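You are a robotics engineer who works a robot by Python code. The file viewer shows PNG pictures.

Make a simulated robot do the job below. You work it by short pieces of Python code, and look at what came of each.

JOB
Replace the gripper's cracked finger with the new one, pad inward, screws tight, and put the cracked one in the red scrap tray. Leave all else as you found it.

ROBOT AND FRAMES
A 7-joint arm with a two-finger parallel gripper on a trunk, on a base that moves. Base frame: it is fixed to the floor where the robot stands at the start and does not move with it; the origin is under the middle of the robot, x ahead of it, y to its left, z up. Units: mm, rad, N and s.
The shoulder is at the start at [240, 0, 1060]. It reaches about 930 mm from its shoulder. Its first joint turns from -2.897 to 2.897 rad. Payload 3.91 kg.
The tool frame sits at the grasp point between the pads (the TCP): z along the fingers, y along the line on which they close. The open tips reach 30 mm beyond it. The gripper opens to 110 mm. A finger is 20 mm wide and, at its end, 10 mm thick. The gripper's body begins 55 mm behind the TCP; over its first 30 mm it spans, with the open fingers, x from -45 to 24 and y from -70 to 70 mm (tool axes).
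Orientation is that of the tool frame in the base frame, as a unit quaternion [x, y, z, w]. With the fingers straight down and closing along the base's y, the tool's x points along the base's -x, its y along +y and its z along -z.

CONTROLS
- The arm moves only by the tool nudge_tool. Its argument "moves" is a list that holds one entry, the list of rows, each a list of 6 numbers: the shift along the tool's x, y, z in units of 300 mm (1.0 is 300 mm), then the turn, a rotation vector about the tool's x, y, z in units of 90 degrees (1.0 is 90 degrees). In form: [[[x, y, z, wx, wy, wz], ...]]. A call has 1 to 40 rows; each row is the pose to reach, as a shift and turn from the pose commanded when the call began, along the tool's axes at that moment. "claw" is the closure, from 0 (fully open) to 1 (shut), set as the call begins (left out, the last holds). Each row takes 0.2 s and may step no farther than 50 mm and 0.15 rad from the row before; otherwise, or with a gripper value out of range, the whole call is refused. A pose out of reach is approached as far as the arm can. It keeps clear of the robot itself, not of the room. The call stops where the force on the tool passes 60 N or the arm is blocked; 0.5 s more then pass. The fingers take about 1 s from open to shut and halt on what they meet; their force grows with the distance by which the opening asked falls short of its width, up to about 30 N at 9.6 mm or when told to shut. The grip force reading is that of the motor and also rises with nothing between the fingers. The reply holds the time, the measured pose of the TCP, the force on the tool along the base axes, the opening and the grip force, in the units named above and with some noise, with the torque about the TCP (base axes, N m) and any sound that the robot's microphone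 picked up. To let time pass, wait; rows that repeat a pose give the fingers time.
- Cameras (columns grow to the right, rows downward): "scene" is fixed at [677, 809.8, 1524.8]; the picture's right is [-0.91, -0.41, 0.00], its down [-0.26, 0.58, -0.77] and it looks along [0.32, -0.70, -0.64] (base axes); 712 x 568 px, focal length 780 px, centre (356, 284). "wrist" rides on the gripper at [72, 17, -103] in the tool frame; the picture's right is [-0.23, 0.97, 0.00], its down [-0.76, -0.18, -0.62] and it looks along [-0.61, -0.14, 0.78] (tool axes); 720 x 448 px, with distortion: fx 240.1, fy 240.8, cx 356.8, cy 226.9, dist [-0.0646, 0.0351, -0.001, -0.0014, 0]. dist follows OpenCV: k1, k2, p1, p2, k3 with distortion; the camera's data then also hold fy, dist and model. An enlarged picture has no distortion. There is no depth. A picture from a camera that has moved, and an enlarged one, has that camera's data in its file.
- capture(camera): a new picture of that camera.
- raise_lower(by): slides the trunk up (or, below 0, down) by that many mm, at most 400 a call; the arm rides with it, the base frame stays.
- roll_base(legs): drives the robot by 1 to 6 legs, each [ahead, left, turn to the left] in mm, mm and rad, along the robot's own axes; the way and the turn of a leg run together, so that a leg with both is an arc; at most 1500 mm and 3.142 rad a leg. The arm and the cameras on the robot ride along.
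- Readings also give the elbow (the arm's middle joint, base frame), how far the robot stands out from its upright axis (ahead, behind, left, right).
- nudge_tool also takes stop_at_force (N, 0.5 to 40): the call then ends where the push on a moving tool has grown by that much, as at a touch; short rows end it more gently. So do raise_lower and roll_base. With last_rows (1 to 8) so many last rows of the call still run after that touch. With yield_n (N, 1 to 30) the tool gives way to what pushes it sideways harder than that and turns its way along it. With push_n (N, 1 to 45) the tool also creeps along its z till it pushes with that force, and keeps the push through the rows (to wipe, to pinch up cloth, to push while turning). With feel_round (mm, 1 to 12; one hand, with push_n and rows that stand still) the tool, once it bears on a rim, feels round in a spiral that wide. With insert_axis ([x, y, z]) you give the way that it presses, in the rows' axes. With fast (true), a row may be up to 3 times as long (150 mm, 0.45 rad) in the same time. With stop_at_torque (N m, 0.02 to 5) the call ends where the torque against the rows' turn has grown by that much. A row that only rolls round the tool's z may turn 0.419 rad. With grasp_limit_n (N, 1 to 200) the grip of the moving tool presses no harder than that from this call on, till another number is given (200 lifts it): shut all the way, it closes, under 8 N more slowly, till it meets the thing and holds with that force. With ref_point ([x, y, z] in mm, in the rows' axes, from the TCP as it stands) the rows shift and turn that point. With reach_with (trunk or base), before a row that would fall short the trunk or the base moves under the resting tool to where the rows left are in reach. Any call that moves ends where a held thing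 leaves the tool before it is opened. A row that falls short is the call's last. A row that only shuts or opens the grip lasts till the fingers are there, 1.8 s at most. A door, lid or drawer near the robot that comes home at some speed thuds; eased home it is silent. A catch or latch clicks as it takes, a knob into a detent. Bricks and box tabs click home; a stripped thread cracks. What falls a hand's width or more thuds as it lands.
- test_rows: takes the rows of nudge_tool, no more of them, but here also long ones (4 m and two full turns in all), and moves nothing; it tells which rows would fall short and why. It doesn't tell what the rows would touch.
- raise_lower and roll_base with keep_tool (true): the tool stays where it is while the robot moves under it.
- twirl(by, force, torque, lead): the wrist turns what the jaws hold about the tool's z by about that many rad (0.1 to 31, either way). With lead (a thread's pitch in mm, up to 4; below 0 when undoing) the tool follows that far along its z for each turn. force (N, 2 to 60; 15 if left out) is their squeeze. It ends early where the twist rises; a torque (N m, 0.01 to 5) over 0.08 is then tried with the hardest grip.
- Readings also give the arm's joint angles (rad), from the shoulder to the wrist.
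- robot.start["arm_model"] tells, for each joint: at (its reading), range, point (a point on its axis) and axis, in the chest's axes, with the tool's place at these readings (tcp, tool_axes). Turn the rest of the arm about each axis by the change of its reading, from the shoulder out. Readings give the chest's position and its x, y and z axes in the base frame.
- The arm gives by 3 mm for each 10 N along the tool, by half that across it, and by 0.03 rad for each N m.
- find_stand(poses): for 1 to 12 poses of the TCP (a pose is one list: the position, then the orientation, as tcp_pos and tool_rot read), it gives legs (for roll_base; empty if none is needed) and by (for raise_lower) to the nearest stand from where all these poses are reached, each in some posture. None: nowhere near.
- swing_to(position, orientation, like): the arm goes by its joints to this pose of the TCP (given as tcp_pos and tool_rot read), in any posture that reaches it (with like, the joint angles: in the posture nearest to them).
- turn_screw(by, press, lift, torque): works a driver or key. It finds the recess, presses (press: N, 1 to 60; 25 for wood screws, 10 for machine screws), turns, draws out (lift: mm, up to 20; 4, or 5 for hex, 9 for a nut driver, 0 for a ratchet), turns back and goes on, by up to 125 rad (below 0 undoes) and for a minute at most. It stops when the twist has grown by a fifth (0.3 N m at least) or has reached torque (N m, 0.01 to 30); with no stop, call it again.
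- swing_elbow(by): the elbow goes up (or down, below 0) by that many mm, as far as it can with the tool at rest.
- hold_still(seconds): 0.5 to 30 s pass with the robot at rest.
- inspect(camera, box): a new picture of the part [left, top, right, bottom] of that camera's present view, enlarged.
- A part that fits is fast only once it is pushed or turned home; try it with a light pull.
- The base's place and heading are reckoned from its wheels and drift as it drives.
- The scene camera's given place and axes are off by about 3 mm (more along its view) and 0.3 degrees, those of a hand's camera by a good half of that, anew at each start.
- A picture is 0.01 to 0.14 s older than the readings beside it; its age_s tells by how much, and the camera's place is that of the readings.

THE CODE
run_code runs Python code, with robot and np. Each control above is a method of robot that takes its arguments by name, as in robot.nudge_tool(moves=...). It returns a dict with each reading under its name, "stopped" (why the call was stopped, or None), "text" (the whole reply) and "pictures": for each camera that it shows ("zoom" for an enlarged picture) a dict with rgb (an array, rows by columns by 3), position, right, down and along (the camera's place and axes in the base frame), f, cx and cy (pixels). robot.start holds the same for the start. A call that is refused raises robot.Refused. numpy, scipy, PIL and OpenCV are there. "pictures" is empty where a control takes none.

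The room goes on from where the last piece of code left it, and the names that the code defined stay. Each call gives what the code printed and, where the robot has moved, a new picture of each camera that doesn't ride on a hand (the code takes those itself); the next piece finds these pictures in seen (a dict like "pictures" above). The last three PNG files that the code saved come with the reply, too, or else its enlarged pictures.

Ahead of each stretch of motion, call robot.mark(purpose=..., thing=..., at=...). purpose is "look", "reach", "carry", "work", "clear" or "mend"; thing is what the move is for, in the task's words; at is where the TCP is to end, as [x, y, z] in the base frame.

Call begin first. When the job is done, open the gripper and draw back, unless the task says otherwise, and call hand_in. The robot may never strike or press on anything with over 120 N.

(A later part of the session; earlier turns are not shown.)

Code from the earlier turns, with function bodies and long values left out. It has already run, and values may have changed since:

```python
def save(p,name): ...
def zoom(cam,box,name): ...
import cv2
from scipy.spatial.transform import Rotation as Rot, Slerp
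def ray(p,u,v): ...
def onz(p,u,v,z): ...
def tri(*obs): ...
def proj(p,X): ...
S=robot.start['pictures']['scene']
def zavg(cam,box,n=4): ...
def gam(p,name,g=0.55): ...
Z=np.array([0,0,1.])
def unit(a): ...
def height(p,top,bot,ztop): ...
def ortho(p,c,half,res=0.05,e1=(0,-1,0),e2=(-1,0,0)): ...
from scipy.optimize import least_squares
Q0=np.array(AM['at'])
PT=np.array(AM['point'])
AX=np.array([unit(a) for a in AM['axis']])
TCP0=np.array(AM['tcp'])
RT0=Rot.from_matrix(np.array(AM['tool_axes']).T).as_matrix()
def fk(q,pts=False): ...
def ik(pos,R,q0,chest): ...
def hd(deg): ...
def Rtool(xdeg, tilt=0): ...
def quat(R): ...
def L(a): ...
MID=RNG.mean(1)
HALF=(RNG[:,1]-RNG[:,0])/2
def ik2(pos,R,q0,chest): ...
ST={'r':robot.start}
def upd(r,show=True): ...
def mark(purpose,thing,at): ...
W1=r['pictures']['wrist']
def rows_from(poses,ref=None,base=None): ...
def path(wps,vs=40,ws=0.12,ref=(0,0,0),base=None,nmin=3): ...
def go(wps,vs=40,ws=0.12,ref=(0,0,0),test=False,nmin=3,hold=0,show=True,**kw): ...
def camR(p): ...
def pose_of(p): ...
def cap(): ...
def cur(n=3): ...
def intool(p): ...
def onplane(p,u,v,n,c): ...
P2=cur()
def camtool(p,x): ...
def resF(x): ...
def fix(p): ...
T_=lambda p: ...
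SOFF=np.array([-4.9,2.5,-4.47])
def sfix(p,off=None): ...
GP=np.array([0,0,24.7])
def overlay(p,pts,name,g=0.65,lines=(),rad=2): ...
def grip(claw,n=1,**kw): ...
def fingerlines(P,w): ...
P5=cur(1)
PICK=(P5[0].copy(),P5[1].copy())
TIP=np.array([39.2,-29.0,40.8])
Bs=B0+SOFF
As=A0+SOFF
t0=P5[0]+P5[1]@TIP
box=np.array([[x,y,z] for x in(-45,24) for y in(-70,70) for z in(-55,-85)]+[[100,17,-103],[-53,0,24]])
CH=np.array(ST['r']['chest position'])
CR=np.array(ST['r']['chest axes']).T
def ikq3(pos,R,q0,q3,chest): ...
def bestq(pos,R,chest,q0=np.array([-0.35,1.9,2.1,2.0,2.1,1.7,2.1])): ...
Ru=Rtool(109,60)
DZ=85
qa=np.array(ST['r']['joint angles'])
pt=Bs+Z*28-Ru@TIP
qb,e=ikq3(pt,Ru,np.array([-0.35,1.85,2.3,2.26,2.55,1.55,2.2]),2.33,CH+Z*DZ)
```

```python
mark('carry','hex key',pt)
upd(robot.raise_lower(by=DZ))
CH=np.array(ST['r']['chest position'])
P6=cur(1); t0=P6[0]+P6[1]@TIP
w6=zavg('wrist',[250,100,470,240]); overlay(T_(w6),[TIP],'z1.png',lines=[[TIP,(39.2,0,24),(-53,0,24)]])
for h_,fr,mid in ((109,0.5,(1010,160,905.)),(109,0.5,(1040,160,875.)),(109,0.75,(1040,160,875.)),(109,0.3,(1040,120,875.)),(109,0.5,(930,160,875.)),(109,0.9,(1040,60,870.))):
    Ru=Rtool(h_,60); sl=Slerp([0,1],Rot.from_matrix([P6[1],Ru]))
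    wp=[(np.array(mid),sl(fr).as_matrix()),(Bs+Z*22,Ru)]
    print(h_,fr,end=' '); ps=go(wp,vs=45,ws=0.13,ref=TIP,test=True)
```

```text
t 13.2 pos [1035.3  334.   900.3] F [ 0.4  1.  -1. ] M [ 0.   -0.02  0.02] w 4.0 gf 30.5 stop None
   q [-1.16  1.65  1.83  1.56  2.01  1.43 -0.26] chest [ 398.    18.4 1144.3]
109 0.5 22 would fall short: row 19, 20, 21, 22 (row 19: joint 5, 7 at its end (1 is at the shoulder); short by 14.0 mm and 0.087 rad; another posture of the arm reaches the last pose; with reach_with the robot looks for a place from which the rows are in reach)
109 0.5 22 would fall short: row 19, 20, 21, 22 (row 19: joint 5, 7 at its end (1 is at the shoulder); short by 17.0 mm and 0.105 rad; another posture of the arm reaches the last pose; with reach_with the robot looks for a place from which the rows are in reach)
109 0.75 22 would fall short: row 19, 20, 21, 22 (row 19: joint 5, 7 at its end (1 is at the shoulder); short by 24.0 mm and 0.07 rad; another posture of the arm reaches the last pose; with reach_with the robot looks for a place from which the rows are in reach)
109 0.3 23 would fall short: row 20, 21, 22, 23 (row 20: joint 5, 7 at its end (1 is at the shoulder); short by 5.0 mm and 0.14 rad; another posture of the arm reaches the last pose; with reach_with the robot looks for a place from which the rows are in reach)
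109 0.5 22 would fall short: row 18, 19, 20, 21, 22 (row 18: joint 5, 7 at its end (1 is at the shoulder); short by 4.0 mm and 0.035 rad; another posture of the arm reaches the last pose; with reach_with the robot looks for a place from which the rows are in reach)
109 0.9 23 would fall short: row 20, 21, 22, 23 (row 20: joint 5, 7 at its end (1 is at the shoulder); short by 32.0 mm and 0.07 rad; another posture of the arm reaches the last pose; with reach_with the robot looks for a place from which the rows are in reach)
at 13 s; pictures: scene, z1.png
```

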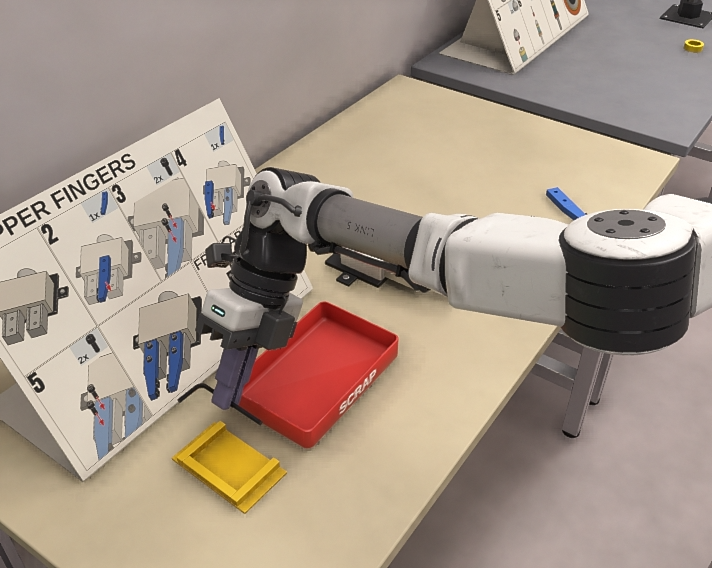

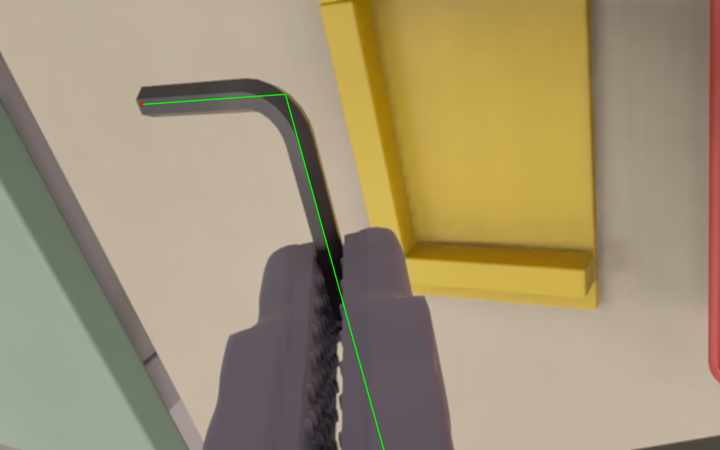

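```python
Ru=Rtool(109,60); sl=Slerp([0,1],Rot.from_matrix([P6[1],Ru]))
go([(np.array([1025,215,905.]),sl(0.3).as_matrix())],vs=45,ws=0.13,ref=TIP)
qa=np.array(ST['r']['joint angles']); CH=np.array(ST['r']['chest position'])
pt=Bs+Z*24-Ru@TIP
qb,e=ikq3(pt,Ru,qb,2.33,CH); print(qb)
tips=[]
for t in np.linspace(0,1,11):
    p_,R_=fk(qa+(qb-qa)*t); p_=CR@p_+CH; R_=CR@R_; tips.append(p_+R_@TIP)
    print((p_+R_@TIP).round(),round((p_+box@R_.T)[:,2].min()),round((p_+box@R_.T)[:,0].max()))
tips=np.array(tips)
if tips[:,2].min()>843:
    upd(robot.swing_to(position=L(pt),orientation=quat(Ru),like=L(qb)))
    P7=cur(1); print(P7[0]+P7[1]@TIP)
    save(cap(),'z1.png')
    w7=zavg('wrist',[220,70,420,195]); overlay(fix(w7),[As,Bs,P7[0]+P7[1]@TIP],'z2.png')
    s7=zavg('scene',[380,205,470,277]); overlay(sfix(s7),[As,Bs,P7[0]+P7[1]@TIP],'z3.png')
```

```text
t 15.5 pos [989.8 166.2 927.6] F [-0.7  0.5 -0.1] M [-0.02  0.02  0.02] w 4.0 gf 29.6 stop None
   q [-1.25  1.54  1.63  2.03  2.03  1.49 -1.17] chest [ 397.7   18.4 1144.3]
    ["joints allow a turn about the tool's z of: [4.363, -2.269]"]
[-0.33  2.    2.33  2.32  2.51  1.56  2.13]
[1025.  215.  908.] 885 1050
[1042.  166.  901.] 879 1050
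[1050.  115.  890.] 881 1026
[1046.   67.  876.] 887 1030
[1033.   26.  860.] 895 1023
[1014.   -4.  845.] 897 1019
[993. -22. 833.] 889 1016
[975. -30. 826.] 887 1021
[962. -31. 827.] 870 1017
[956. -30. 836.] 862 1005
[957. -31. 853.] 865 987
at 15 s; pictures: scene
```

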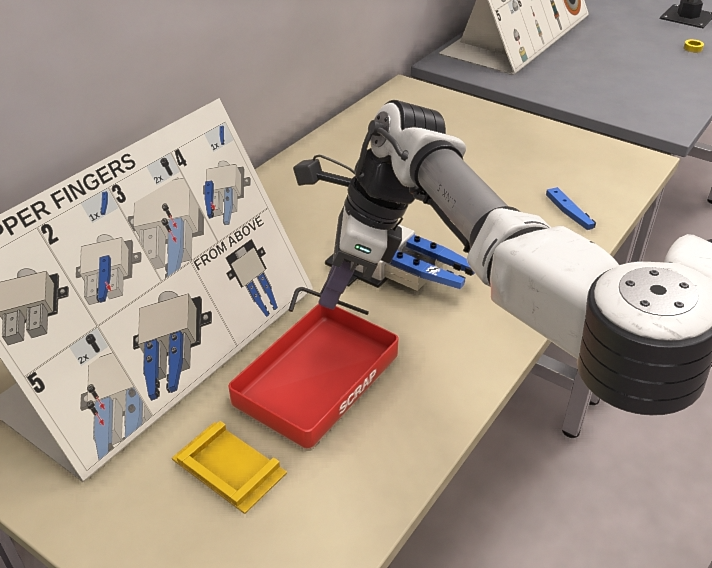

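```python
def jpath(qa,qb,pt_=None,n=11):
    pt_=TIP if pt_ is None else pt_
    out=[]
    for t in np.linspace(0,1,n):
        p_,R_=fk(qa+(qb-qa)*t); p_=CR@p_+CH; R_=CR@R_; out.append(np.r_[p_+R_@pt_,(p_+box@R_.T)[:,2].min(),(p_+box@R_.T)[:,0].max()])
    return np.array(out).round().astype(int)
qf=np.array([-0.4,1.8,2.2,2.3,-0.6,-1.6,-1.0])
for h_ in (349,319,289,259,229,199):
    R_=Rtool(h_-180,60); q,m,e=bestq(Bs-R_@TIP,R_,CH,qf); print(h_,q,round(m,2),round(e,2),(CR@fk(q,True)[2][3]+CH).round(),(CR@fk(q,True)[2][5]+CH).round())
for h_,q0,q3,dz in ((289,qb,2.33,55),(289,qf,2.3,24),(229,qf,2.0,24)):
    R_=Rtool(h_-180,60); q,e=ikq3(Bs+Z*dz-R_@TIP,R_,q0,q3,CH); print(h_,q,e); print(jpath(qa,q).T)
```

```text
349 [-0.09  1.82  2.32  1.61 -1.47 -1.81 -1.23] 0.19 0.0 [ 853.   22. 1210.] [ 958. -234.  977.]
319 [-0.21  1.83  2.26  1.98 -1.04 -1.77 -1.12] 0.24 0.0 [ 849.   64. 1216.] [ 857. -207.  977.]
289 [-0.52  1.7   2.18  2.29 -0.42 -1.73 -0.76] 0.28 0.0 [ 825.  170. 1170.] [ 782. -133.  977.]
259 [-1.39  0.88  2.03  2.45  0.04 -1.2   0.6 ] 0.12 0.0 [578. 275. 903.] [755. -32. 977.]
229 [-1.4   1.42  2.08  2.38 -0.3  -0.45  0.65] 0.19 0.0 [ 590.  360. 1073.] [782.  69. 977.]
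199 [-1.12  1.89  2.31  2.12  2.53 -0.37 -2.24] 0.25 0.0 [ 675.  320. 1236.] [856. 143. 977.]
289 [-0.31  2.14  2.33  2.35  2.42  1.48  2.1 ] 1.5839660673378422e-09
[[1025 1043 1050 1046 1033 1013  992  974  962  956  957]
 [ 215  164  111   62   21   -9  -27  -34  -34  -31  -31]
 [ 908  904  897  886  873  860  850  846  850  863  884]
 [ 885  882  887  896  907  911  906  908  893  889  896]
 [1050 1050 1025 1030 1022 1018 1016 1020 1016 1004  987]]
289 [-0.37  1.97  2.3   2.32 -0.62 -1.58 -0.98] 3.467332660378253e-14
[[1025 1022  994  963  947  950  968  987  996  986  957]
 [ 215   78  -47 -146 -217 -257 -267 -245 -192 -116  -31]
 [ 908  870  861  875  897  910  906  883  855  839  853]
 [ 885  869  881  913  916  919  914  898  878  863  865]
 [1050 1048 1033 1016 1002  990  977  985  983  995  987]]
229 [-1.44  1.39  2.    2.41 -0.48 -0.5   0.81] 1.641690253114522e-14
[[1025 1004  977  955  944  948  964  982  993  987  957]
 [ 215  129   42  -32  -85 -113 -118 -104  -80  -54  -31]
 [ 908  866  855  871  904  940  964  967  946  905  853]
 [ 885  865  867  886  907  917  926  927  915  892  865]
 [1050 1035 1014  993  979  972  968  964  955  941  922]]
at 15 s; pictures: none, as the robot has not moved
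```

```python
pt=Bs+Z*65-Ru@TIP
qb,e=ikq3(pt,Ru,qb,2.24,CH); print(qb); print(jpath(qa,qb)[:,2])
mark('carry','hex key',pt)
upd(robot.swing_to(position=L(pt),orientation=quat(Ru),like=L(qb)))
P7=cur(1); print(P7[0]+P7[1]@TIP)
save(cap(),'z1.png')
def zat(X,half,cam='wrist',n=4):
    if cam=='wrist':
        u,v=proj(fix(cap()),X); return zavg('wrist',[u-half,v-half*0.625,u+half,v+half*0.625],n)
    u,v=proj(sfix(S),X); return zavg('scene',[u-half,v-half*0.8,u+half,v+half*0.8],n)
w7=zat((As+Bs)/2,50); overlay(fix(w7),[As,Bs,P7[0]+P7[1]@TIP],'z2.png')
s7=zavg('scene',[370,185,490,281]); overlay(sfix(s7),[As,Bs,P7[0]+P7[1]@TIP],'z3.png')
```

```text
[-0.39  2.1   2.24  2.36  2.43  1.52  2.18]
[908 907 902 893 882 870 862 858 862 874 894]
Traceback (most recent call last):
  File "code26", line 4, in <module>
    upd(robot.swing_to(position=L(pt),orientation=quat(Ru),like=L(qb)))
        ~~~~~~~~~~~~~~^^^^^^^^^^^^^^^^^^^^^^^^^^^^^^^^^^^^^^^^^^^^^^^^
Refused: it found no way there; nothing moved
at 15 s; pictures: scene
```

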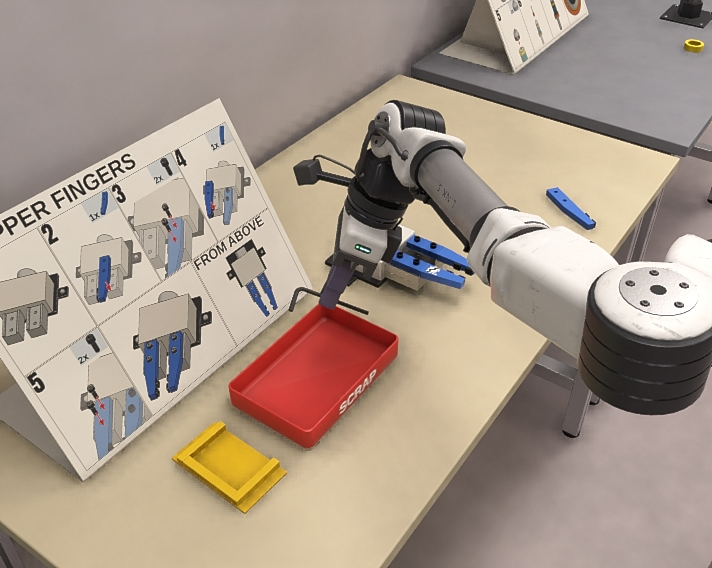

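```python
qb,e=ikq3(Bs+Z*24-Ru@TIP,Ru,qb,2.2,CH)
P7=cur(1); t0=P7[0]+P7[1]@TIP
wp=[]
for t in np.linspace(0,1,6)[1:]:
    R_=CR@fk(qa+(qb-qa)*t)[1]; wp.append((t0+(Bs+Z*24-t0)*t+Z*20*np.sin(np.pi*t),R_))
wp[-1]=(wp[-1][0],Ru)
ps=go(wp,vs=45,ws=0.14,ref=TIP,test=True)
ext=[(Bs-Rtool(h_,60)@TIP,Rtool(h_,60)) for h_ in (109,119,129,139,149,159,169)]
print(robot.test_rows(moves=[rows_from(ps+ext)])['text'])
```

```text
36 would fall short: row 33, 34, 35, 36 (row 33: joint 5, 7 at its end (1 is at the shoulder); short by 2.0 mm and 0.436 rad; another posture of the arm reaches the last pose; with reach_with the robot looks for a place from which the rows are in reach)
Traceback (most recent call last):
  File "code27", line 9, in <module>
    print(robot.test_rows(moves=[rows_from(ps+ext)])['text'])
          ~~~~~~~~~~~~~~~^^^^^^^^^^^^^^^^^^^^^^^^^^^
Refused: the rows must be a list of 1 to 40 entries
at 15 s; pictures: scene
```

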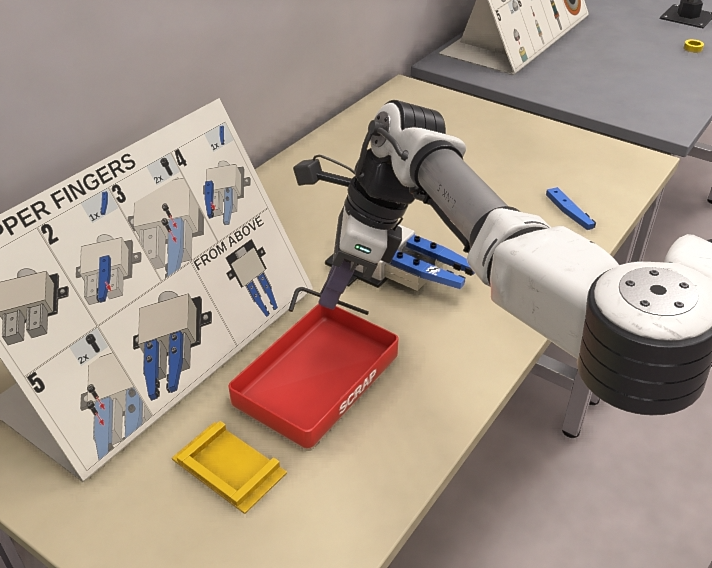

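```python
def jac(q):
    R=np.eye(3);t=np.zeros(3);P=[];A=[]
    for i in range(7):
        P.append(R@PT[i]+t);A.append(R@AX[i])
        Ri=Rot.from_rotvec(AX[i]*(q[i]-Q0[i])).as_matrix(); t=R@(PT[i]-Ri@PT[i])+t;R=R@Ri
    p_=R@TCP0+t; A=np.array(A);P=np.array(P)
    return p_,R@RT0,np.vstack([np.cross(A,p_-P).T/1000,A.T])
def sim(q,ps,chest=None):
    chest=CH if chest is None else chest; q=np.array(q,float); out=[]
    for pt_,Rt in ps:
        pt_=CR.T@(pt_-chest); Rt=CR.T@Rt
        for it in range(60):
            p_,R_,J=jac(q); e=np.r_[(pt_-p_)/1000,Rot.from_matrix(Rt@R_.T).as_rotvec()]
            if np.linalg.norm(e)<1e-4: break
            dq=J.T@np.linalg.solve(J@J.T+1e-5*np.eye(6),e); q=q+dq*min(1,0.06/np.abs(dq).max())
        out.append(q.copy())
    return np.array(out)
sl=Slerp([0,1],Rot.from_matrix([P6[1],Ru]))
pp=path([(np.array([1025,215,905.]),sl(0.3).as_matrix())],45,0.13,TIP,base=P6)
print(sim([-1.16,1.65,1.83,1.56,2.01,1.43,-0.26],pp)[-1],qa)
pp=path([(np.array([850,-130,960.]),Rtool(270,-8)),(P2[0]+P2[1]@GP,P2[1])],48,0.14,GP,base=pose_of(W1))
print(sim(Q0,pp,CH-Z*84)[-1],[-1.18,1.74,1.73,1.68,1.93,1.52,-0.28])
print(sim(qa,ps)[::3])
```

```text
[-1.25  1.53  1.63  2.03  2.05  1.5  -1.18] [-1.25  1.54  1.63  2.03  2.03  1.49 -1.17]
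[-1.18  1.74  1.73  1.68  1.93  1.52 -0.28] [-1.18, 1.74, 1.73, 1.68, 1.93, 1.52, -0.28]
[[-1.25  1.55  1.64  2.04  2.03  1.49 -1.14]
 [-1.25  1.62  1.7   2.11  2.05  1.47 -0.87]
 [-1.25  1.71  1.76  2.19  2.08  1.43 -0.57]
 [-1.22  1.8   1.82  2.24  2.1   1.39 -0.26]
 [-1.18  1.9   1.88  2.27  2.13  1.34  0.04]
 [-1.12  1.99  1.93  2.3   2.16  1.3   0.34]
 [-1.02  2.07  2.    2.31  2.2   1.28  0.62]
 [-0.9   2.14  2.07  2.32  2.24  1.26  0.9 ]
 [-0.74  2.18  2.16  2.33  2.28  1.28  1.16]
 [-0.58  2.2   2.25  2.33  2.33  1.3   1.43]
 [-0.38  2.17  2.36  2.33  2.37  1.38  1.68]
 [-0.21  2.14  2.47  2.32  2.42  1.43  1.92]]
at 15 s; pictures: none, as the robot has not moved
```

```python
def mkwp(h_,dz,sag,out,q3=2.2):
    R_e=Rtool(h_,60); q,e=ikq3(Bs+Z*dz-R_e@TIP,R_e,qb,q3,CH); wp=[]
    for t in np.linspace(0,1,6)[1:]:
        R_=CR@fk(qa+(q-qa)*t)[1]; wp.append((t0+(Bs+Z*dz-t0)*t+np.array([out,0,sag])*np.sin(np.pi*t),R_))
    wp[-1]=(wp[-1][0],R_e); return wp
for h_,dz,sag,out in ((109,20,-10,0),(109,20,-15,30),(139,20,-10,0),(169,20,-10,0)):
    wp=mkwp(h_,dz,sag,out); print(h_,dz,sag,out); ps=go(wp,vs=45,ws=0.14,ref=TIP,test=True); Q=sim(qa,ps); print('   ',Q[-1],Q.max(0))
```

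```text
109 20 -10 0
36 would fall short: row 33, 34, 35, 36 (row 33: joint 5, 7 at its end (1 is at the shoulder); short by 3.0 mm and 0.454 rad; another posture of the arm reaches the last pose; with reach_with the robot looks for a place from which the rows are in reach)
    [-0.13  2.14  2.54  2.31  2.43  1.41  1.94] [-0.13  2.17  2.54  2.31  2.43  1.49  1.94]
109 20 -15 30
36 would fall short: row 33, 34, 35, 36 (row 33: joint 5, 7 at its end (1 is at the shoulder); short by 2.0 mm and 0.454 rad; another posture of the arm reaches the last pose; with reach_with the robot looks for a place from which the rows are in reach)
    [-0.13  2.14  2.54  2.31  2.43  1.41  1.94] [-0.13  2.16  2.54  2.31  2.43  1.49  1.94]
139 20 -10 0
33 every row is in reach
    [-0.15  1.96  2.33  2.    2.    1.67  1.99] [-0.15  2.01  2.33  2.17  2.03  1.67  1.99]
169 20 -10 0
30 every row is in reach
    [-0.17  1.78  2.19  1.63  1.76  1.93  1.94] [-0.17  1.86  2.19  2.07  2.02  1.93  1.94]
at 15 s; pictures: scene
```

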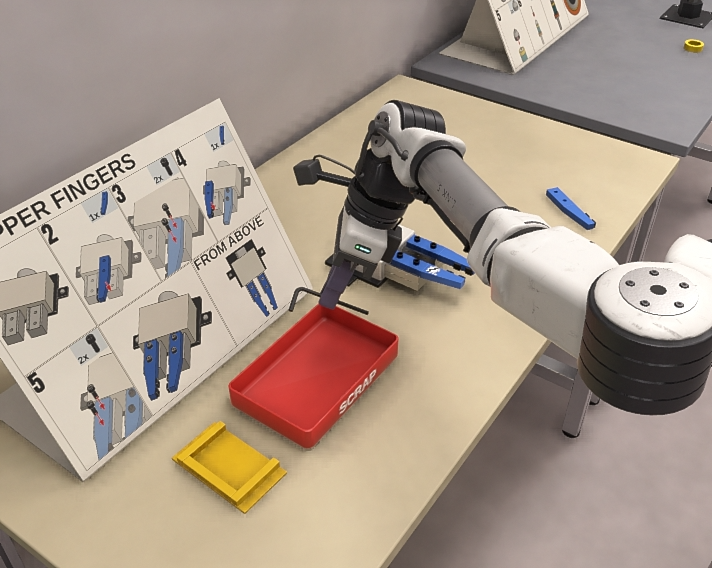

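```python
def rows_from(poses,ref=None,base=None):
    p0,R0=cur(1) if base is None else base
    rows=[];prev=np.zeros(3); ref=np.zeros(3) if ref is None else np.array(ref,float)
    for p_,R_ in poses:
        d=R0.T@((p_+R_@ref)-(p0+R0@ref)); w=Rot.from_matrix(R0.T@R_).as_rotvec(); n=np.linalg.norm(w)
        if n>1e-6:
            w2=w*(n-2*np.pi)/n
            if np.linalg.norm(w2-prev)<np.linalg.norm(w-prev): w=w2
        prev=w; rows.append(L(d/300)+L(w/(np.pi/2)))
    return rows
ext=[(Bs-Rtool(h_,60)@TIP,Rtool(h_,60)) for h_ in (109,139,169)]
for h_ in (120,135,150):
    wp=mkwp(h_,20,-5,0); wp[-1]=(wp[-1][0],Ru); ps=path(wp,45,0.145,TIP); Q=sim(qa,ps+ext); print(h_,len(ps),Q[-4],Q[-1],Q.max(0))
    if len(ps)<=37: print(robot.test_rows(moves=[rows_from(ps+ext)])['text'])
    print([round((p_+box@R_.T)[:,2].min()) for p_,R_ in ps][::3],max((p_+box@R_.T)[:,0].max() for p_,R_ in ps))
```

```text
120 35 [-0.17  2.12  2.5   2.31  2.44  1.44  1.97] [-0.07  1.84  2.36  1.61  1.64  1.79  1.91] [-0.07  2.12  2.53  2.31  2.47  1.79  1.97]
every row is in reach
[884, 880, 884, 895, 911, 926, 931, 929, 912, 890, 871, 861] 1050.4995687009225
135 35 [-0.21  2.09  2.46  2.31  2.46  1.47  2.01] [-0.1   1.81  2.31  1.61  1.68  1.83  1.92] [-0.1   2.09  2.49  2.31  2.49  1.83  2.01]
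every row is in reach
[884, 882, 887, 900, 915, 931, 938, 929, 906, 885, 868, 861] 1050.7387194856071
150 35 [-0.24  2.07  2.43  2.31  2.47  1.49  2.04] [-0.12  1.79  2.27  1.61  1.72  1.86  1.92] [-0.12  2.07  2.46  2.31  2.5   1.86  2.04]
every row is in reach
[884, 884, 891, 905, 920, 934, 941, 920, 898, 879, 866, 861] 1050.9957320826215
at 15 s; pictures: scene
```

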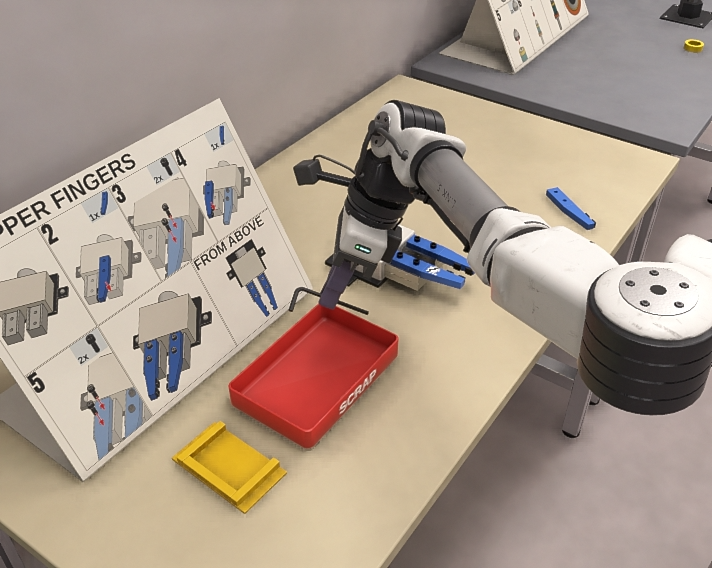

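```python
wp=mkwp(148,16,-3,0); wp[-1]=(wp[-1][0],Ru)
mark('carry','hex key',Bs+Z*16-Ru@TIP)
go(wp,vs=45,ws=0.145,ref=TIP)
P7=cur(1); print(P7[0]+P7[1]@TIP, np.degrees(Rot.from_matrix(P7[1]@Ru.T).as_rotvec()))
save(cap(),'z1.png')
def zat(X,half,cam='wrist',n=4):
    if cam=='wrist':
        u,v=proj(fix(cap()),X); return zavg('wrist',[u-half,v-half*0.625,u+half,v+half*0.625],n)
    u,v=proj(sfix(S),X); return zavg('scene',[u-half,v-half*0.8,u+half,v+half*0.8],n)
w7=zat((As+Bs)/2+Z*10,65); overlay(fix(w7),[As,Bs,P7[0]+P7[1]@TIP],'z2.png')
s7=zat(Bs+Z*20,50,'scene'); overlay(sfix(s7),[As,Bs,P7[0]+P7[1]@TIP],'z3.png')
```

```text
t 22.8 pos [950.9 -76.4 889.1] F [ 0.5  0.3 -0.4] M [-0.01  0.01  0.01] w 4.0 gf 30.4 stop None
   q [-0.38  1.91  2.29  2.3   2.56  1.61  2.19] chest [ 397.8   18.1 1146. ]
    ["joints allow a turn about the tool's z of: [1.047, -5.585]"]
[956.76 -32.61 842.79] [ 0.19 -0.06  0.23]
at 23 s; pictures: scene, z1.png, z2.png, z3.png
```

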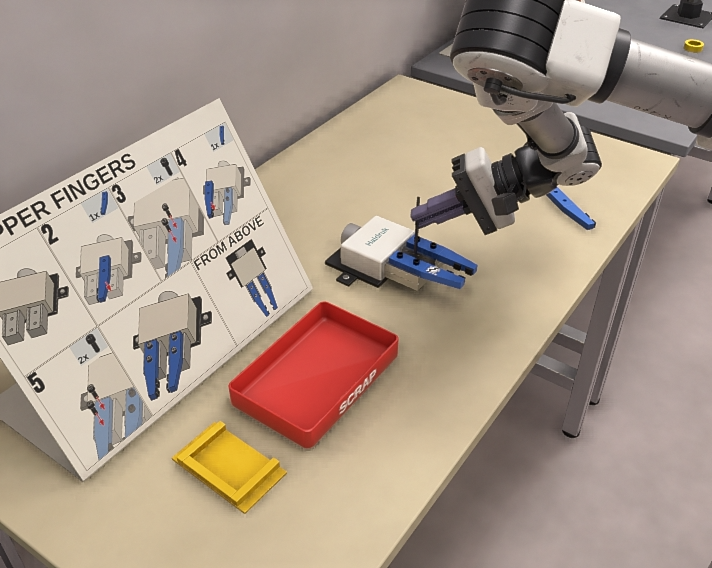

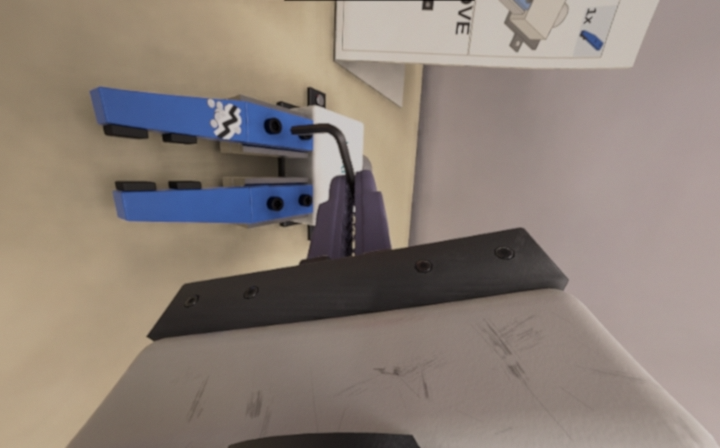

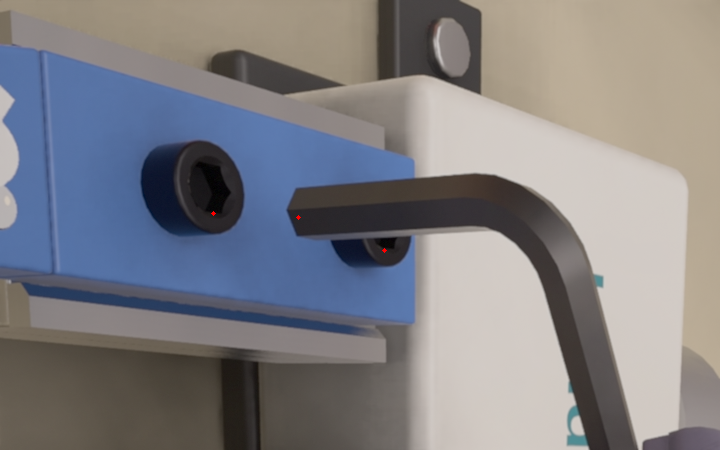

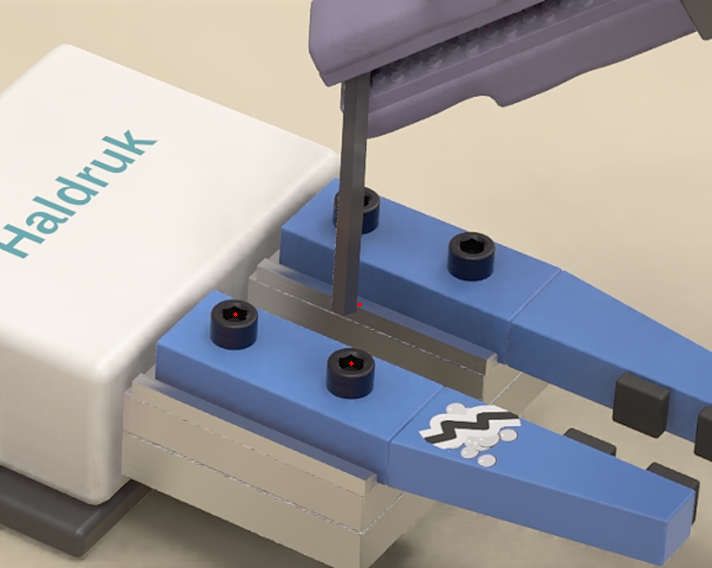

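```python
w8=zavg('wrist',[260,110,324,150],6); gam(w8,'z1.png',0.5)
s8=zat(Bs+Z*8,20,'scene',6); gam(s8,'z2.png',0.5)
w8b=zavg('wrist',[200,90,440,240],4)
```

```text
at 23 s; pictures: z1.png, z2.png
```

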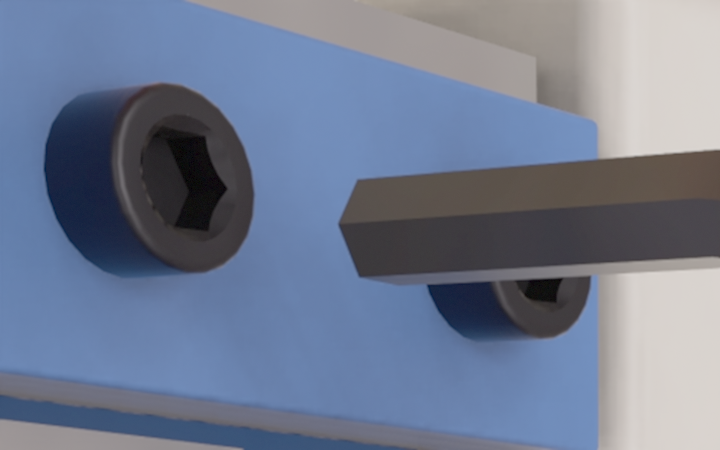

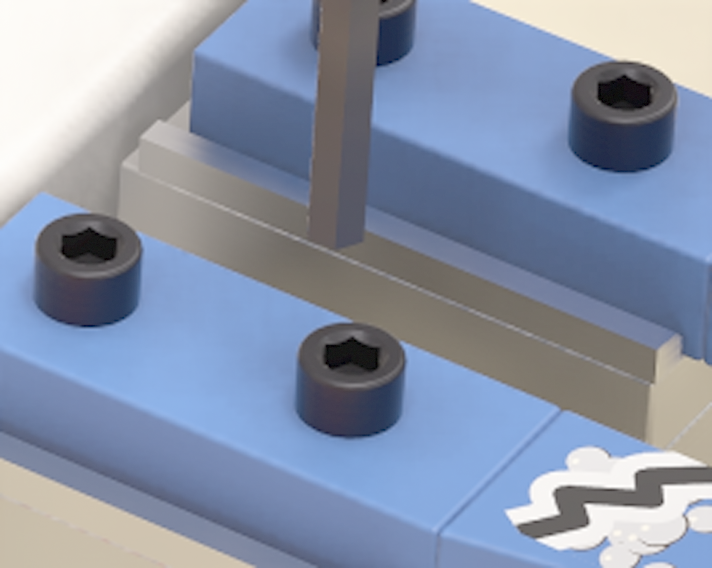

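```python
def keymodel(x):
    # x: bend x, long-leg z at x=0, pitch about y, roll, short length ; returns tip, short dir, long dir, normal (tool frame)
    ex=Rot.from_rotvec([0,x[2],0]).as_matrix(); Rr=ex@Rot.from_rotvec([x[3],0,0]).as_matrix()
    b=np.array([0,0,x[1]])+ex[:,0]*x[0]; return b+Rr[:,2]*x[4],Rr,b
def hexv(c,e1,e2,r=2.887,ph=0): return np.array([c+r*(np.cos(a)*e1+np.sin(a)*e2) for a in np.radians(np.arange(6)*60+ph)])
KX=np.array([39.2,24,0,np.radians(60),33.5])
tp,Rr,b=keymodel(KX); print(tp); print(proj(T_(w8),hexv(tp,Rr[:,0],Rr[:,1])))
def headpts(c,r=5,h=6,f=0.6):
    a=np.linspace(0,2*np.pi,72,endpoint=False); C=np.c_[np.cos(a),np.sin(a),0*a]
    return np.vstack([c+C*(r-f),c+C*(r-0.3*f)-Z*0.3*f,c+C*r-Z*f,c+C*r-Z*(h-0.2),c+C*(r-0.2)-Z*h])
DIRS=np.array([[np.cos(a),np.sin(a)] for a in np.radians(np.arange(0,360,10))])
def blob(p,uv,thr=None,ch=2):
    g=cv2.GaussianBlur(np.asarray(p['rgb'],np.float32)[:,:,ch],(0,0),0.7); thr=thr or 85
    n,lab=cv2.connectedComponents((g<thr).astype(np.uint8)); k=lab[int(uv[1]),int(uv[0])]; assert k>0
    v,u=np.nonzero(lab==k); return (np.c_[u,v]@DIRS.T).max(0)
def fithead(obs,c0,fixz=False):
    def f(x):
        c=np.r_[x[:2],c0[2]] if fixz else x[:3]
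        return np.concatenate([((proj(p,headpts(c))@DIRS.T).max(0)+x[3+i]-sup) for i,(p,sup) in enumerate(obs)]+[x[3:]*0.3])
    r=least_squares(f,np.r_[c0,np.zeros(len(obs))],loss='soft_l1'); 
    return (np.r_[r.x[:2],c0[2]] if fixz else r.x[:3]),r.x[3:],round(float(np.std(r.fun)),2)
print(w8['rgb'][300,200],w8['rgb'][170,70],w8['rgb'][170,120],s8['rgb'][450,350])
```

```text
[ 39.2  -29.01  40.75]
[[341.19 185.53]
 [381.63 195.23]
 [401.95 248.04]
 [383.   291.85]
 [342.91 283.86]
 [321.4  230.35]]
[ 40.    58.5  103.17] [ 2.67  5.17 16.67] [46.67 44.   47.5 ] [ 60.5   98.67 172.67]
at 23 s; pictures: none, as the robot has not moved
```

```python
def fk_res(x):
    tp,Rr,b=keymodel(x); q=proj(T_(w8),hexv(tp,Rr[:,0],Rr[:,1]))
    r=list((q[[0,5,4]]-np.array([(358,179),(339,224),(359,277)])).ravel()/1.0)
    q2=proj(T_(w8),hexv(tp-Rr[:,2]*20,Rr[:,0],Rr[:,1]))
    for i,pt_ in ((0,(719,149.5)),(3,(719,267.5))):
        d=unit(q2[i]-q[i]); e=np.array(pt_)-q[i]; r.append(d[0]*e[1]-d[1]*e[0])
    return np.r_[r,(x-KX)/np.array([1,0.7,0.015,0.04,0.4])]
f_=least_squares(fk_res,KX); KX1=f_.x; print(KX1,np.degrees(KX1[2:4]),f_.fun)
TIP,RK,_=keymodel(KX1); print(TIP)
tipw=P7[0]+P7[1]@TIP; RKw=P7[1]@RK
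V=hexv(tipw,RKw[:,0],RKw[:,1]); print(proj(sfix(s8),V))
o,d=ray(s8,335,250); SOFF_old=SOFF.copy(); e=V[0]-(o+SOFF); SOFF=SOFF+e-d*(e@d); print(SOFF, proj(sfix(s8),V)[[0,1,5]])
Bw,dl,er=fithead([(fix(w8),blob(w8,(70,170),66)),(sfix(s8),blob(s8,(350,415),105))],Bs); print('B',Bw,dl,er,'tip',tipw,'key axis',RKw[:,2],np.degrees(np.arctan2(RKw[1,0],RKw[0,0])))
Aw,dl,er=fithead([(sfix(s8),blob(s8,(88,305),105))],np.r_[As[:2],Bw[2]],True); print('A',Aw,dl,er,np.linalg.norm(Aw-Bw),np.degrees(np.arctan2(*(Aw-Bw)[1::-1])))
def circ(c,r): a=np.linspace(0,2*np.pi,60); return c+r*np.c_[np.cos(a),np.sin(a),0*a]
def hexl(c,ph,r=2.95): v=hexv(c,np.array([1.,0,0]),np.array([0,1.,0]),r,ph); return np.vstack([v,v[:1]])
overlay(fix(w8),[],'z1.png',0.45,lines=[circ(Bw,4.5),hexl(Bw,-11),hexl(Bw-Z*3.3,-11),V])
gam({'rgb':ortho(fix(w8),Bw,6,0.02)},'z2.png',0.4)
```

```text
[39.1  24.65 -0.01  1.03 33.28] [-0.46 58.75] [ 0.56  0.38 -0.85 -0.42  0.17 -0.16  0.62 -0.89 -0.1   0.92 -0.54 -0.55 -0.55]
[ 38.96 -28.45  42.23]
[[351.1  242.7 ]
 [323.7  230.74]
 [324.9  211.18]
 [353.41 203.57]
 [380.77 215.46]
 [379.68 235.04]]
[-6.05  1.62 -3.86] [[335.15 250.42]
 [307.76 238.45]
 [363.73 242.75]]
B [949.5  -29.19 838.32] [ -6.54 242.53] 58.55 tip [958.27 -32.33 842.55] key axis [ 0.02  0.01 -1.  ] 108.83264639708058
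A [956.61 -36.89 838.32] [238.58] 52.64 10.47482550648726 -47.26128471517339
at 23 s; pictures: z1.png, z2.png
```

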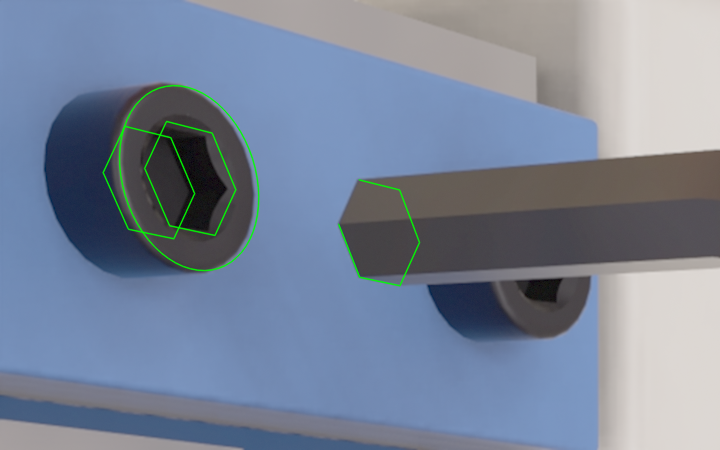

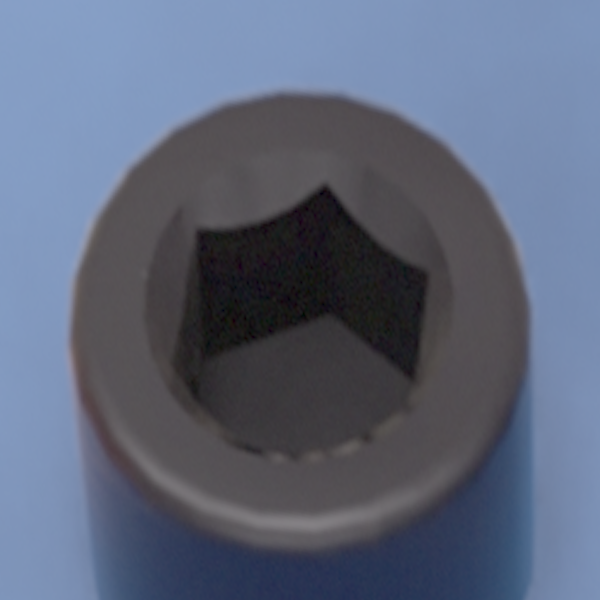

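```python
def blob(p,uv,thr=85,ch=2,win=None):
    g=cv2.GaussianBlur(np.asarray(p['rgb'],np.float32)[:,:,ch],(0,0),0.7); m=(g<thr).astype(np.uint8)
    if win is not None:
        w=np.zeros_like(m); cv2.circle(w,(int(win[0]),int(win[1])),int(win[2]),1,-1); m*=w
    m=cv2.morphologyEx(m,cv2.MORPH_OPEN,np.ones((3,3),np.uint8))
    n,lab=cv2.connectedComponents(m); k=lab[int(uv[1]),int(uv[0])]; assert k>0
    v,u=np.nonzero(lab==k); return (np.c_[u,v]@DIRS.T).max(0)
print(tri((fix(w8),150,180),(sfix(s8),351,379)))
Bw,dl,er=fithead([(fix(w8),blob(w8,(70,170),66)),(sfix(s8),blob(s8,(350,415),100,win=(351,379,66)))],Bs); print('B',Bw,dl,er,'tip',tipw)
Aw,dl,er=fithead([(sfix(s8),blob(s8,(88,305),100,win=(88,268,66)))],np.r_[As[:2],Bw[2]],True); print('A',Aw,dl,er,np.linalg.norm(Aw-Bw),np.degrees(np.arctan2(*(Aw-Bw)[1::-1])))
for uv in ((227,189),(205,137),(207,230)):
    e=onz(fix(w8),*uv,Bw[2]-0.45)-Bw; print(np.linalg.norm(e[:2]),np.degrees(np.arctan2(e[1],e[0])))
print('socket depth',height(fix(w8),(227,189),(190,193),Bw[2]-0.45))
overlay(fix(w8),[],'z1.png',0.45,lines=[circ(Bw,4.5),circ(Bw-6*Z,5),circ(Aw,4.5),circ(Aw-6*Z,5),hexl(Bw-0.45*Z,-11),hexl(Bw-Z*3.6,-11),V])
gam({'rgb':ortho(fix(w8),Bw-0.45*Z,6,0.02)},'z2.png',0.4)
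```

```text
(array([954.69, -28.82, 829.15]), [0.18, 0.18])
B [954.61 -28.9  832.18] [-1.3   1.42] 3.07 tip [958.27 -32.33 842.55]
A [982.53 -34.73 832.18] [1.38] 2.84 28.52543706688305 -11.782951411116619
3.0360412528428906 -10.488531998643383
2.960586076691971 46.500616444865535
2.855748092032439 -68.0610276703749
socket depth (np.float64(3.15), np.float64(0.6))
at 23 s; pictures: z1.png, z2.png
```

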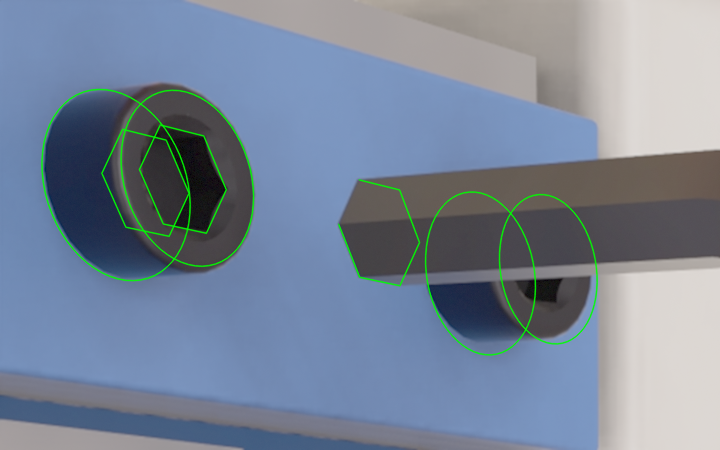

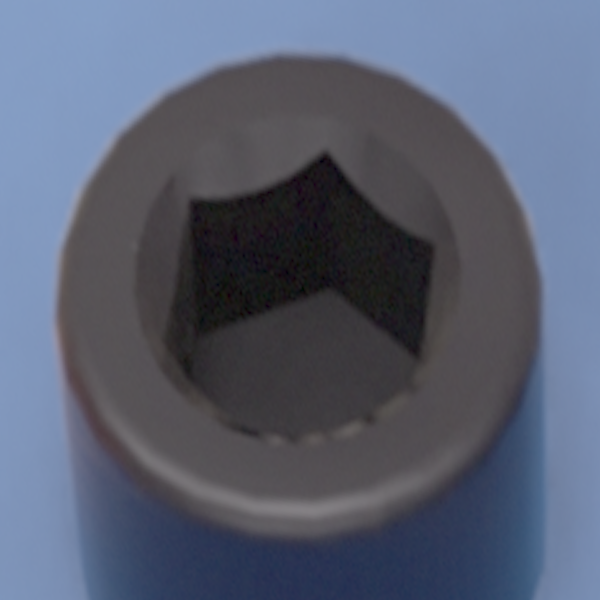

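```python
a=proj(sfix(s8),tipw); print('vertical',proj(sfix(s8),tipw+Z*27)-a,'model',proj(sfix(s8),tipw-RKw[:,2]*27)-a)
Bw=np.array([954.65,-28.85,832.0]); Aw=np.array([982.5,-34.4,832.0])
def Rkey(h): return Rtool(h,0)@RK.T     # tool orientation that has the key's short leg straight down, bend toward heading h
def keylines(P,n=20):
    t=P[0]+P[1]@TIP; R_=P[1]@RK; V=hexv(t,R_[:,0],R_[:,1]); return [np.vstack([V,V[:1]]),[t,t-R_[:,2]*n]]
def look2(C,ph=-11,dz=3,hw=30,hs=17):
    P=cur(1); t=P[0]+P[1]@TIP; R_=P[1]@RK
    print('tip-C',t-C,'axis',np.round(R_[:,2],3).tolist(),'heading',round(np.degrees(np.arctan2(R_[1,0],R_[0,0])),1))
    w=zat(C+Z*dz,hw); s_=zat(C+Z*dz,hs,'scene'); ln=keylines(P)+[circ(C,4.4),circ(C-5.7*Z,4.9),hexl(C-0.4*Z,ph)]
    overlay(fix(w),[],'z1.png',0.5,lines=ln); overlay(sfix(s_),[],'z2.png',0.5,lines=ln); return P,w,s_
mark('work','outer screw of the cracked finger',Bw-Rkey(109)@TIP)
go([(Bw+Z*5,Rkey(109)),(Bw+Z*2.2,Rkey(109))],vs=3,ref=TIP,stop_at_force=3,hold=1)
P,w9,s9=look2(Bw)
```

```text
vertical [  14.93 -243.91] model [  22.26 -243.19]
t 24.4 pos [947.6 -73.2 880.9] F [ 0.7 -0.1 -1.3] M [0.   0.03 0.02] w 4.0 gf 30.5 stop None
   q [-0.38  1.9   2.3   2.3   2.55  1.6   2.19] chest [ 397.7   18.3 1146. ]
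    ["joints allow a turn about the tool's z of: [1.047, -5.585]"]
tip-C [-1.68  1.24  3.55] axis [-0.003, 0.004, -1.0] heading 109.3
at 24 s; pictures: scene, z1.png, z2.png
```

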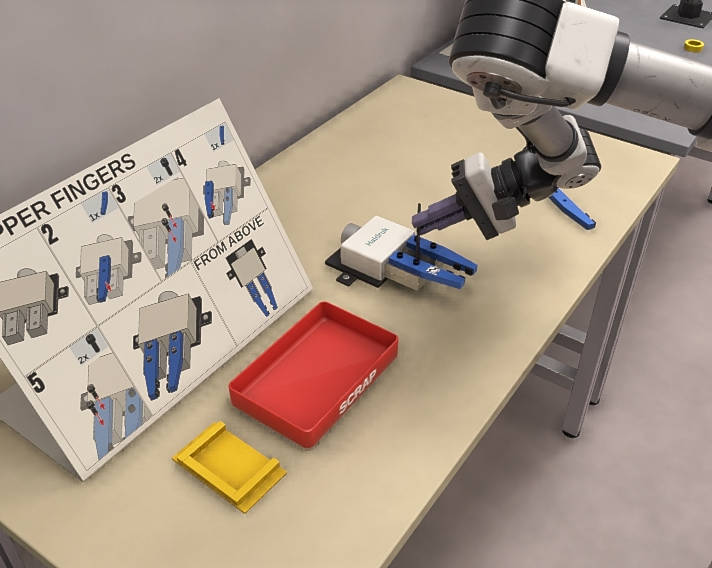

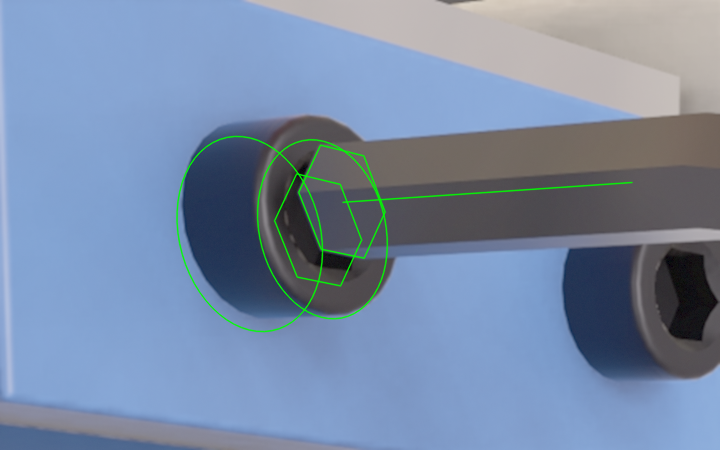

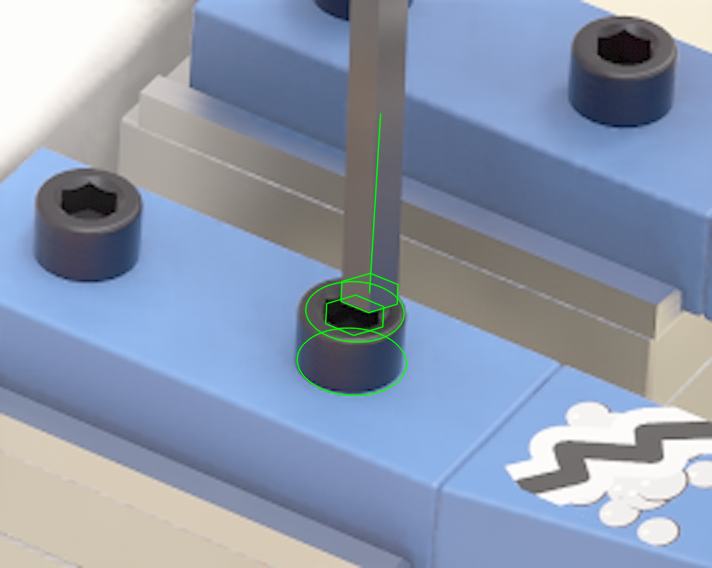

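```python
KX=np.array([39.2,24.2,0,np.radians(60.2),33.5])
def fk_res2(x): return np.r_[fk_res(x),(x[3]-np.radians(60.2))/0.003]
f_=least_squares(fk_res2,KX); KX1=f_.x; TIP,RK,_=keymodel(KX1); print(KX1,np.degrees(KX1[2:4]),TIP,f_.fun)
def rel(d,rv=(0,0,0),n=3,ref=None,hold=1,**kw):
    """shift d (base axes) and turn rv (degrees, base axes) about tool point ref"""
    p0,R0=cur(1); ref=TIP if ref is None else np.array(ref,float); c=p0+R0@ref; ps=[]
    for t in np.arange(1,n+1)/n:
        R_=Rot.from_rotvec(np.radians(rv)*t).as_matrix()@R0; ps.append((c+np.array(d)*t-R_@ref,R_))
    rows=rows_from(ps,base=(p0,R0)); rows+=[rows[-1]]*hold
    return upd(robot.nudge_tool(moves=[rows],**kw))
rv=np.degrees(Rot.from_matrix(Rkey(109)@P[1].T).as_rotvec()); print(rv)
rel((1.7,-0.55,-1.6),rv)
P,w9,s9=look2(Bw)
```

```text
[39.01 25.6   0.01  1.05 32.68] [ 0.31 60.05] [ 39.09 -28.31  41.7 ] [-0.22  0.35 -0.68  0.09  0.56  0.32  0.72 -0.19 -0.19  2.    0.36 -0.06 -2.06 -0.86]
[-0.18 -1.54 -0.98]
t 25.5 pos [946.1 -73.7 879.7] F [0.4 0.2 0.1] M [ 0.    0.   -0.03] w 4.0 gf 29.7 stop None
   q [-0.38  1.9   2.32  2.31  2.6   1.61  2.16] chest [ 397.8   18.3 1145.9]
    ["joints allow a turn about the tool's z of: [1.047, -5.585]"]
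tip-C [0.5  1.29 2.37] axis [0.004, -0.001, -1.0] heading 108.9
at 26 s; pictures: scene, z1.png, z2.png
```

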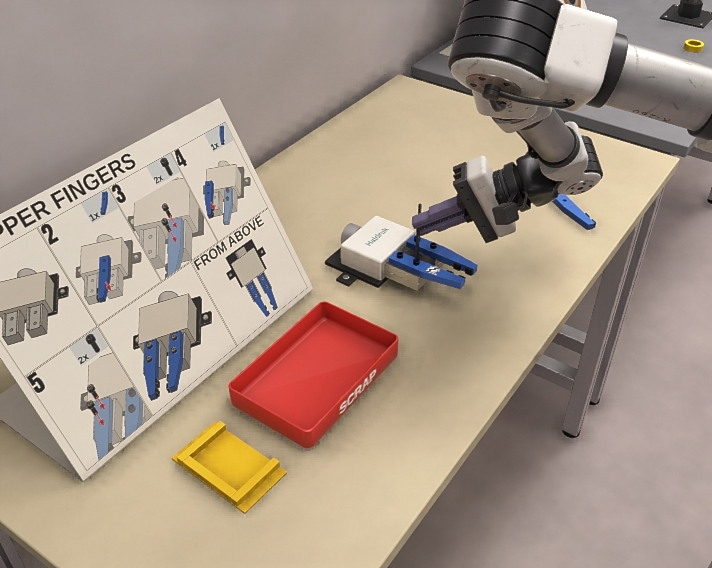

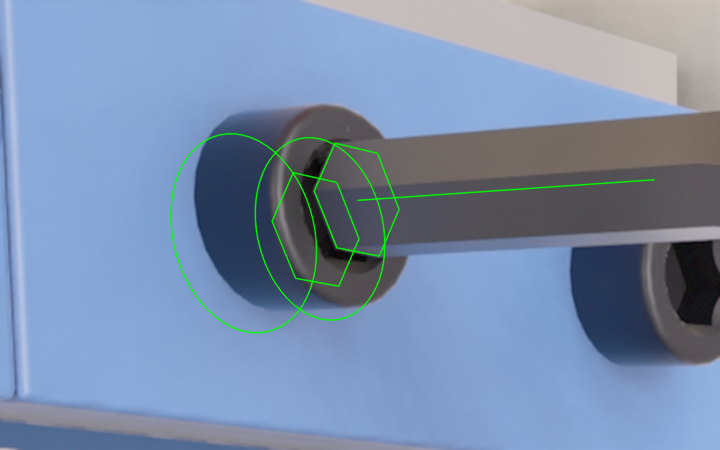

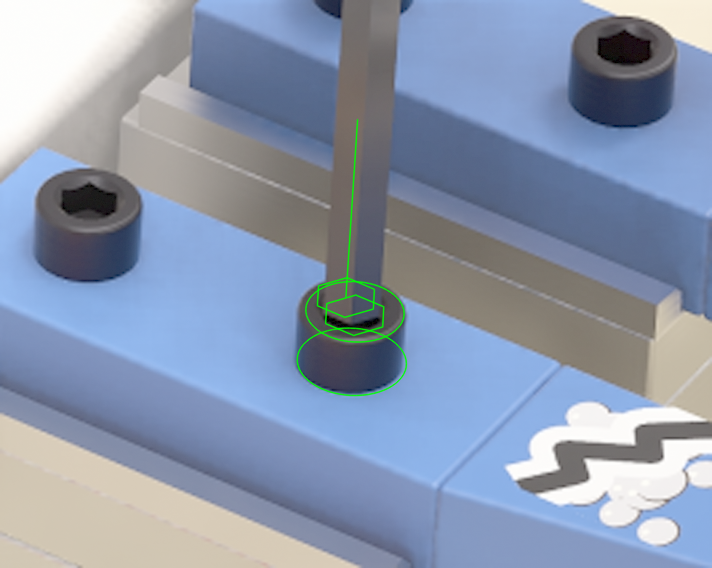

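```python
rel((0.05,-0.1,-5.2),n=7,hold=3,stop_at_force=4)
P,w9,s9=look2(Bw)
```

```text
t 27.7 pos [947.  -72.5 874.7] F [-0.4  0.9  2.2] M [ 0.08 -0.02  0.  ] w 4.0 gf 29.5 stop None
   q [-0.37  1.89  2.33  2.3   2.61  1.62  2.16] chest [ 397.6   18.3 1146. ]
    ['mean force: [-0.18, -0.16, 1.94]', "joints allow a turn about the tool's z of: [1.047, -5.585]"]
tip-C [ 0.98  1.27 -2.85] axis [0.004, -0.0, -1.0] heading 108.9
at 28 s; pictures: scene, z1.png, z2.png
```

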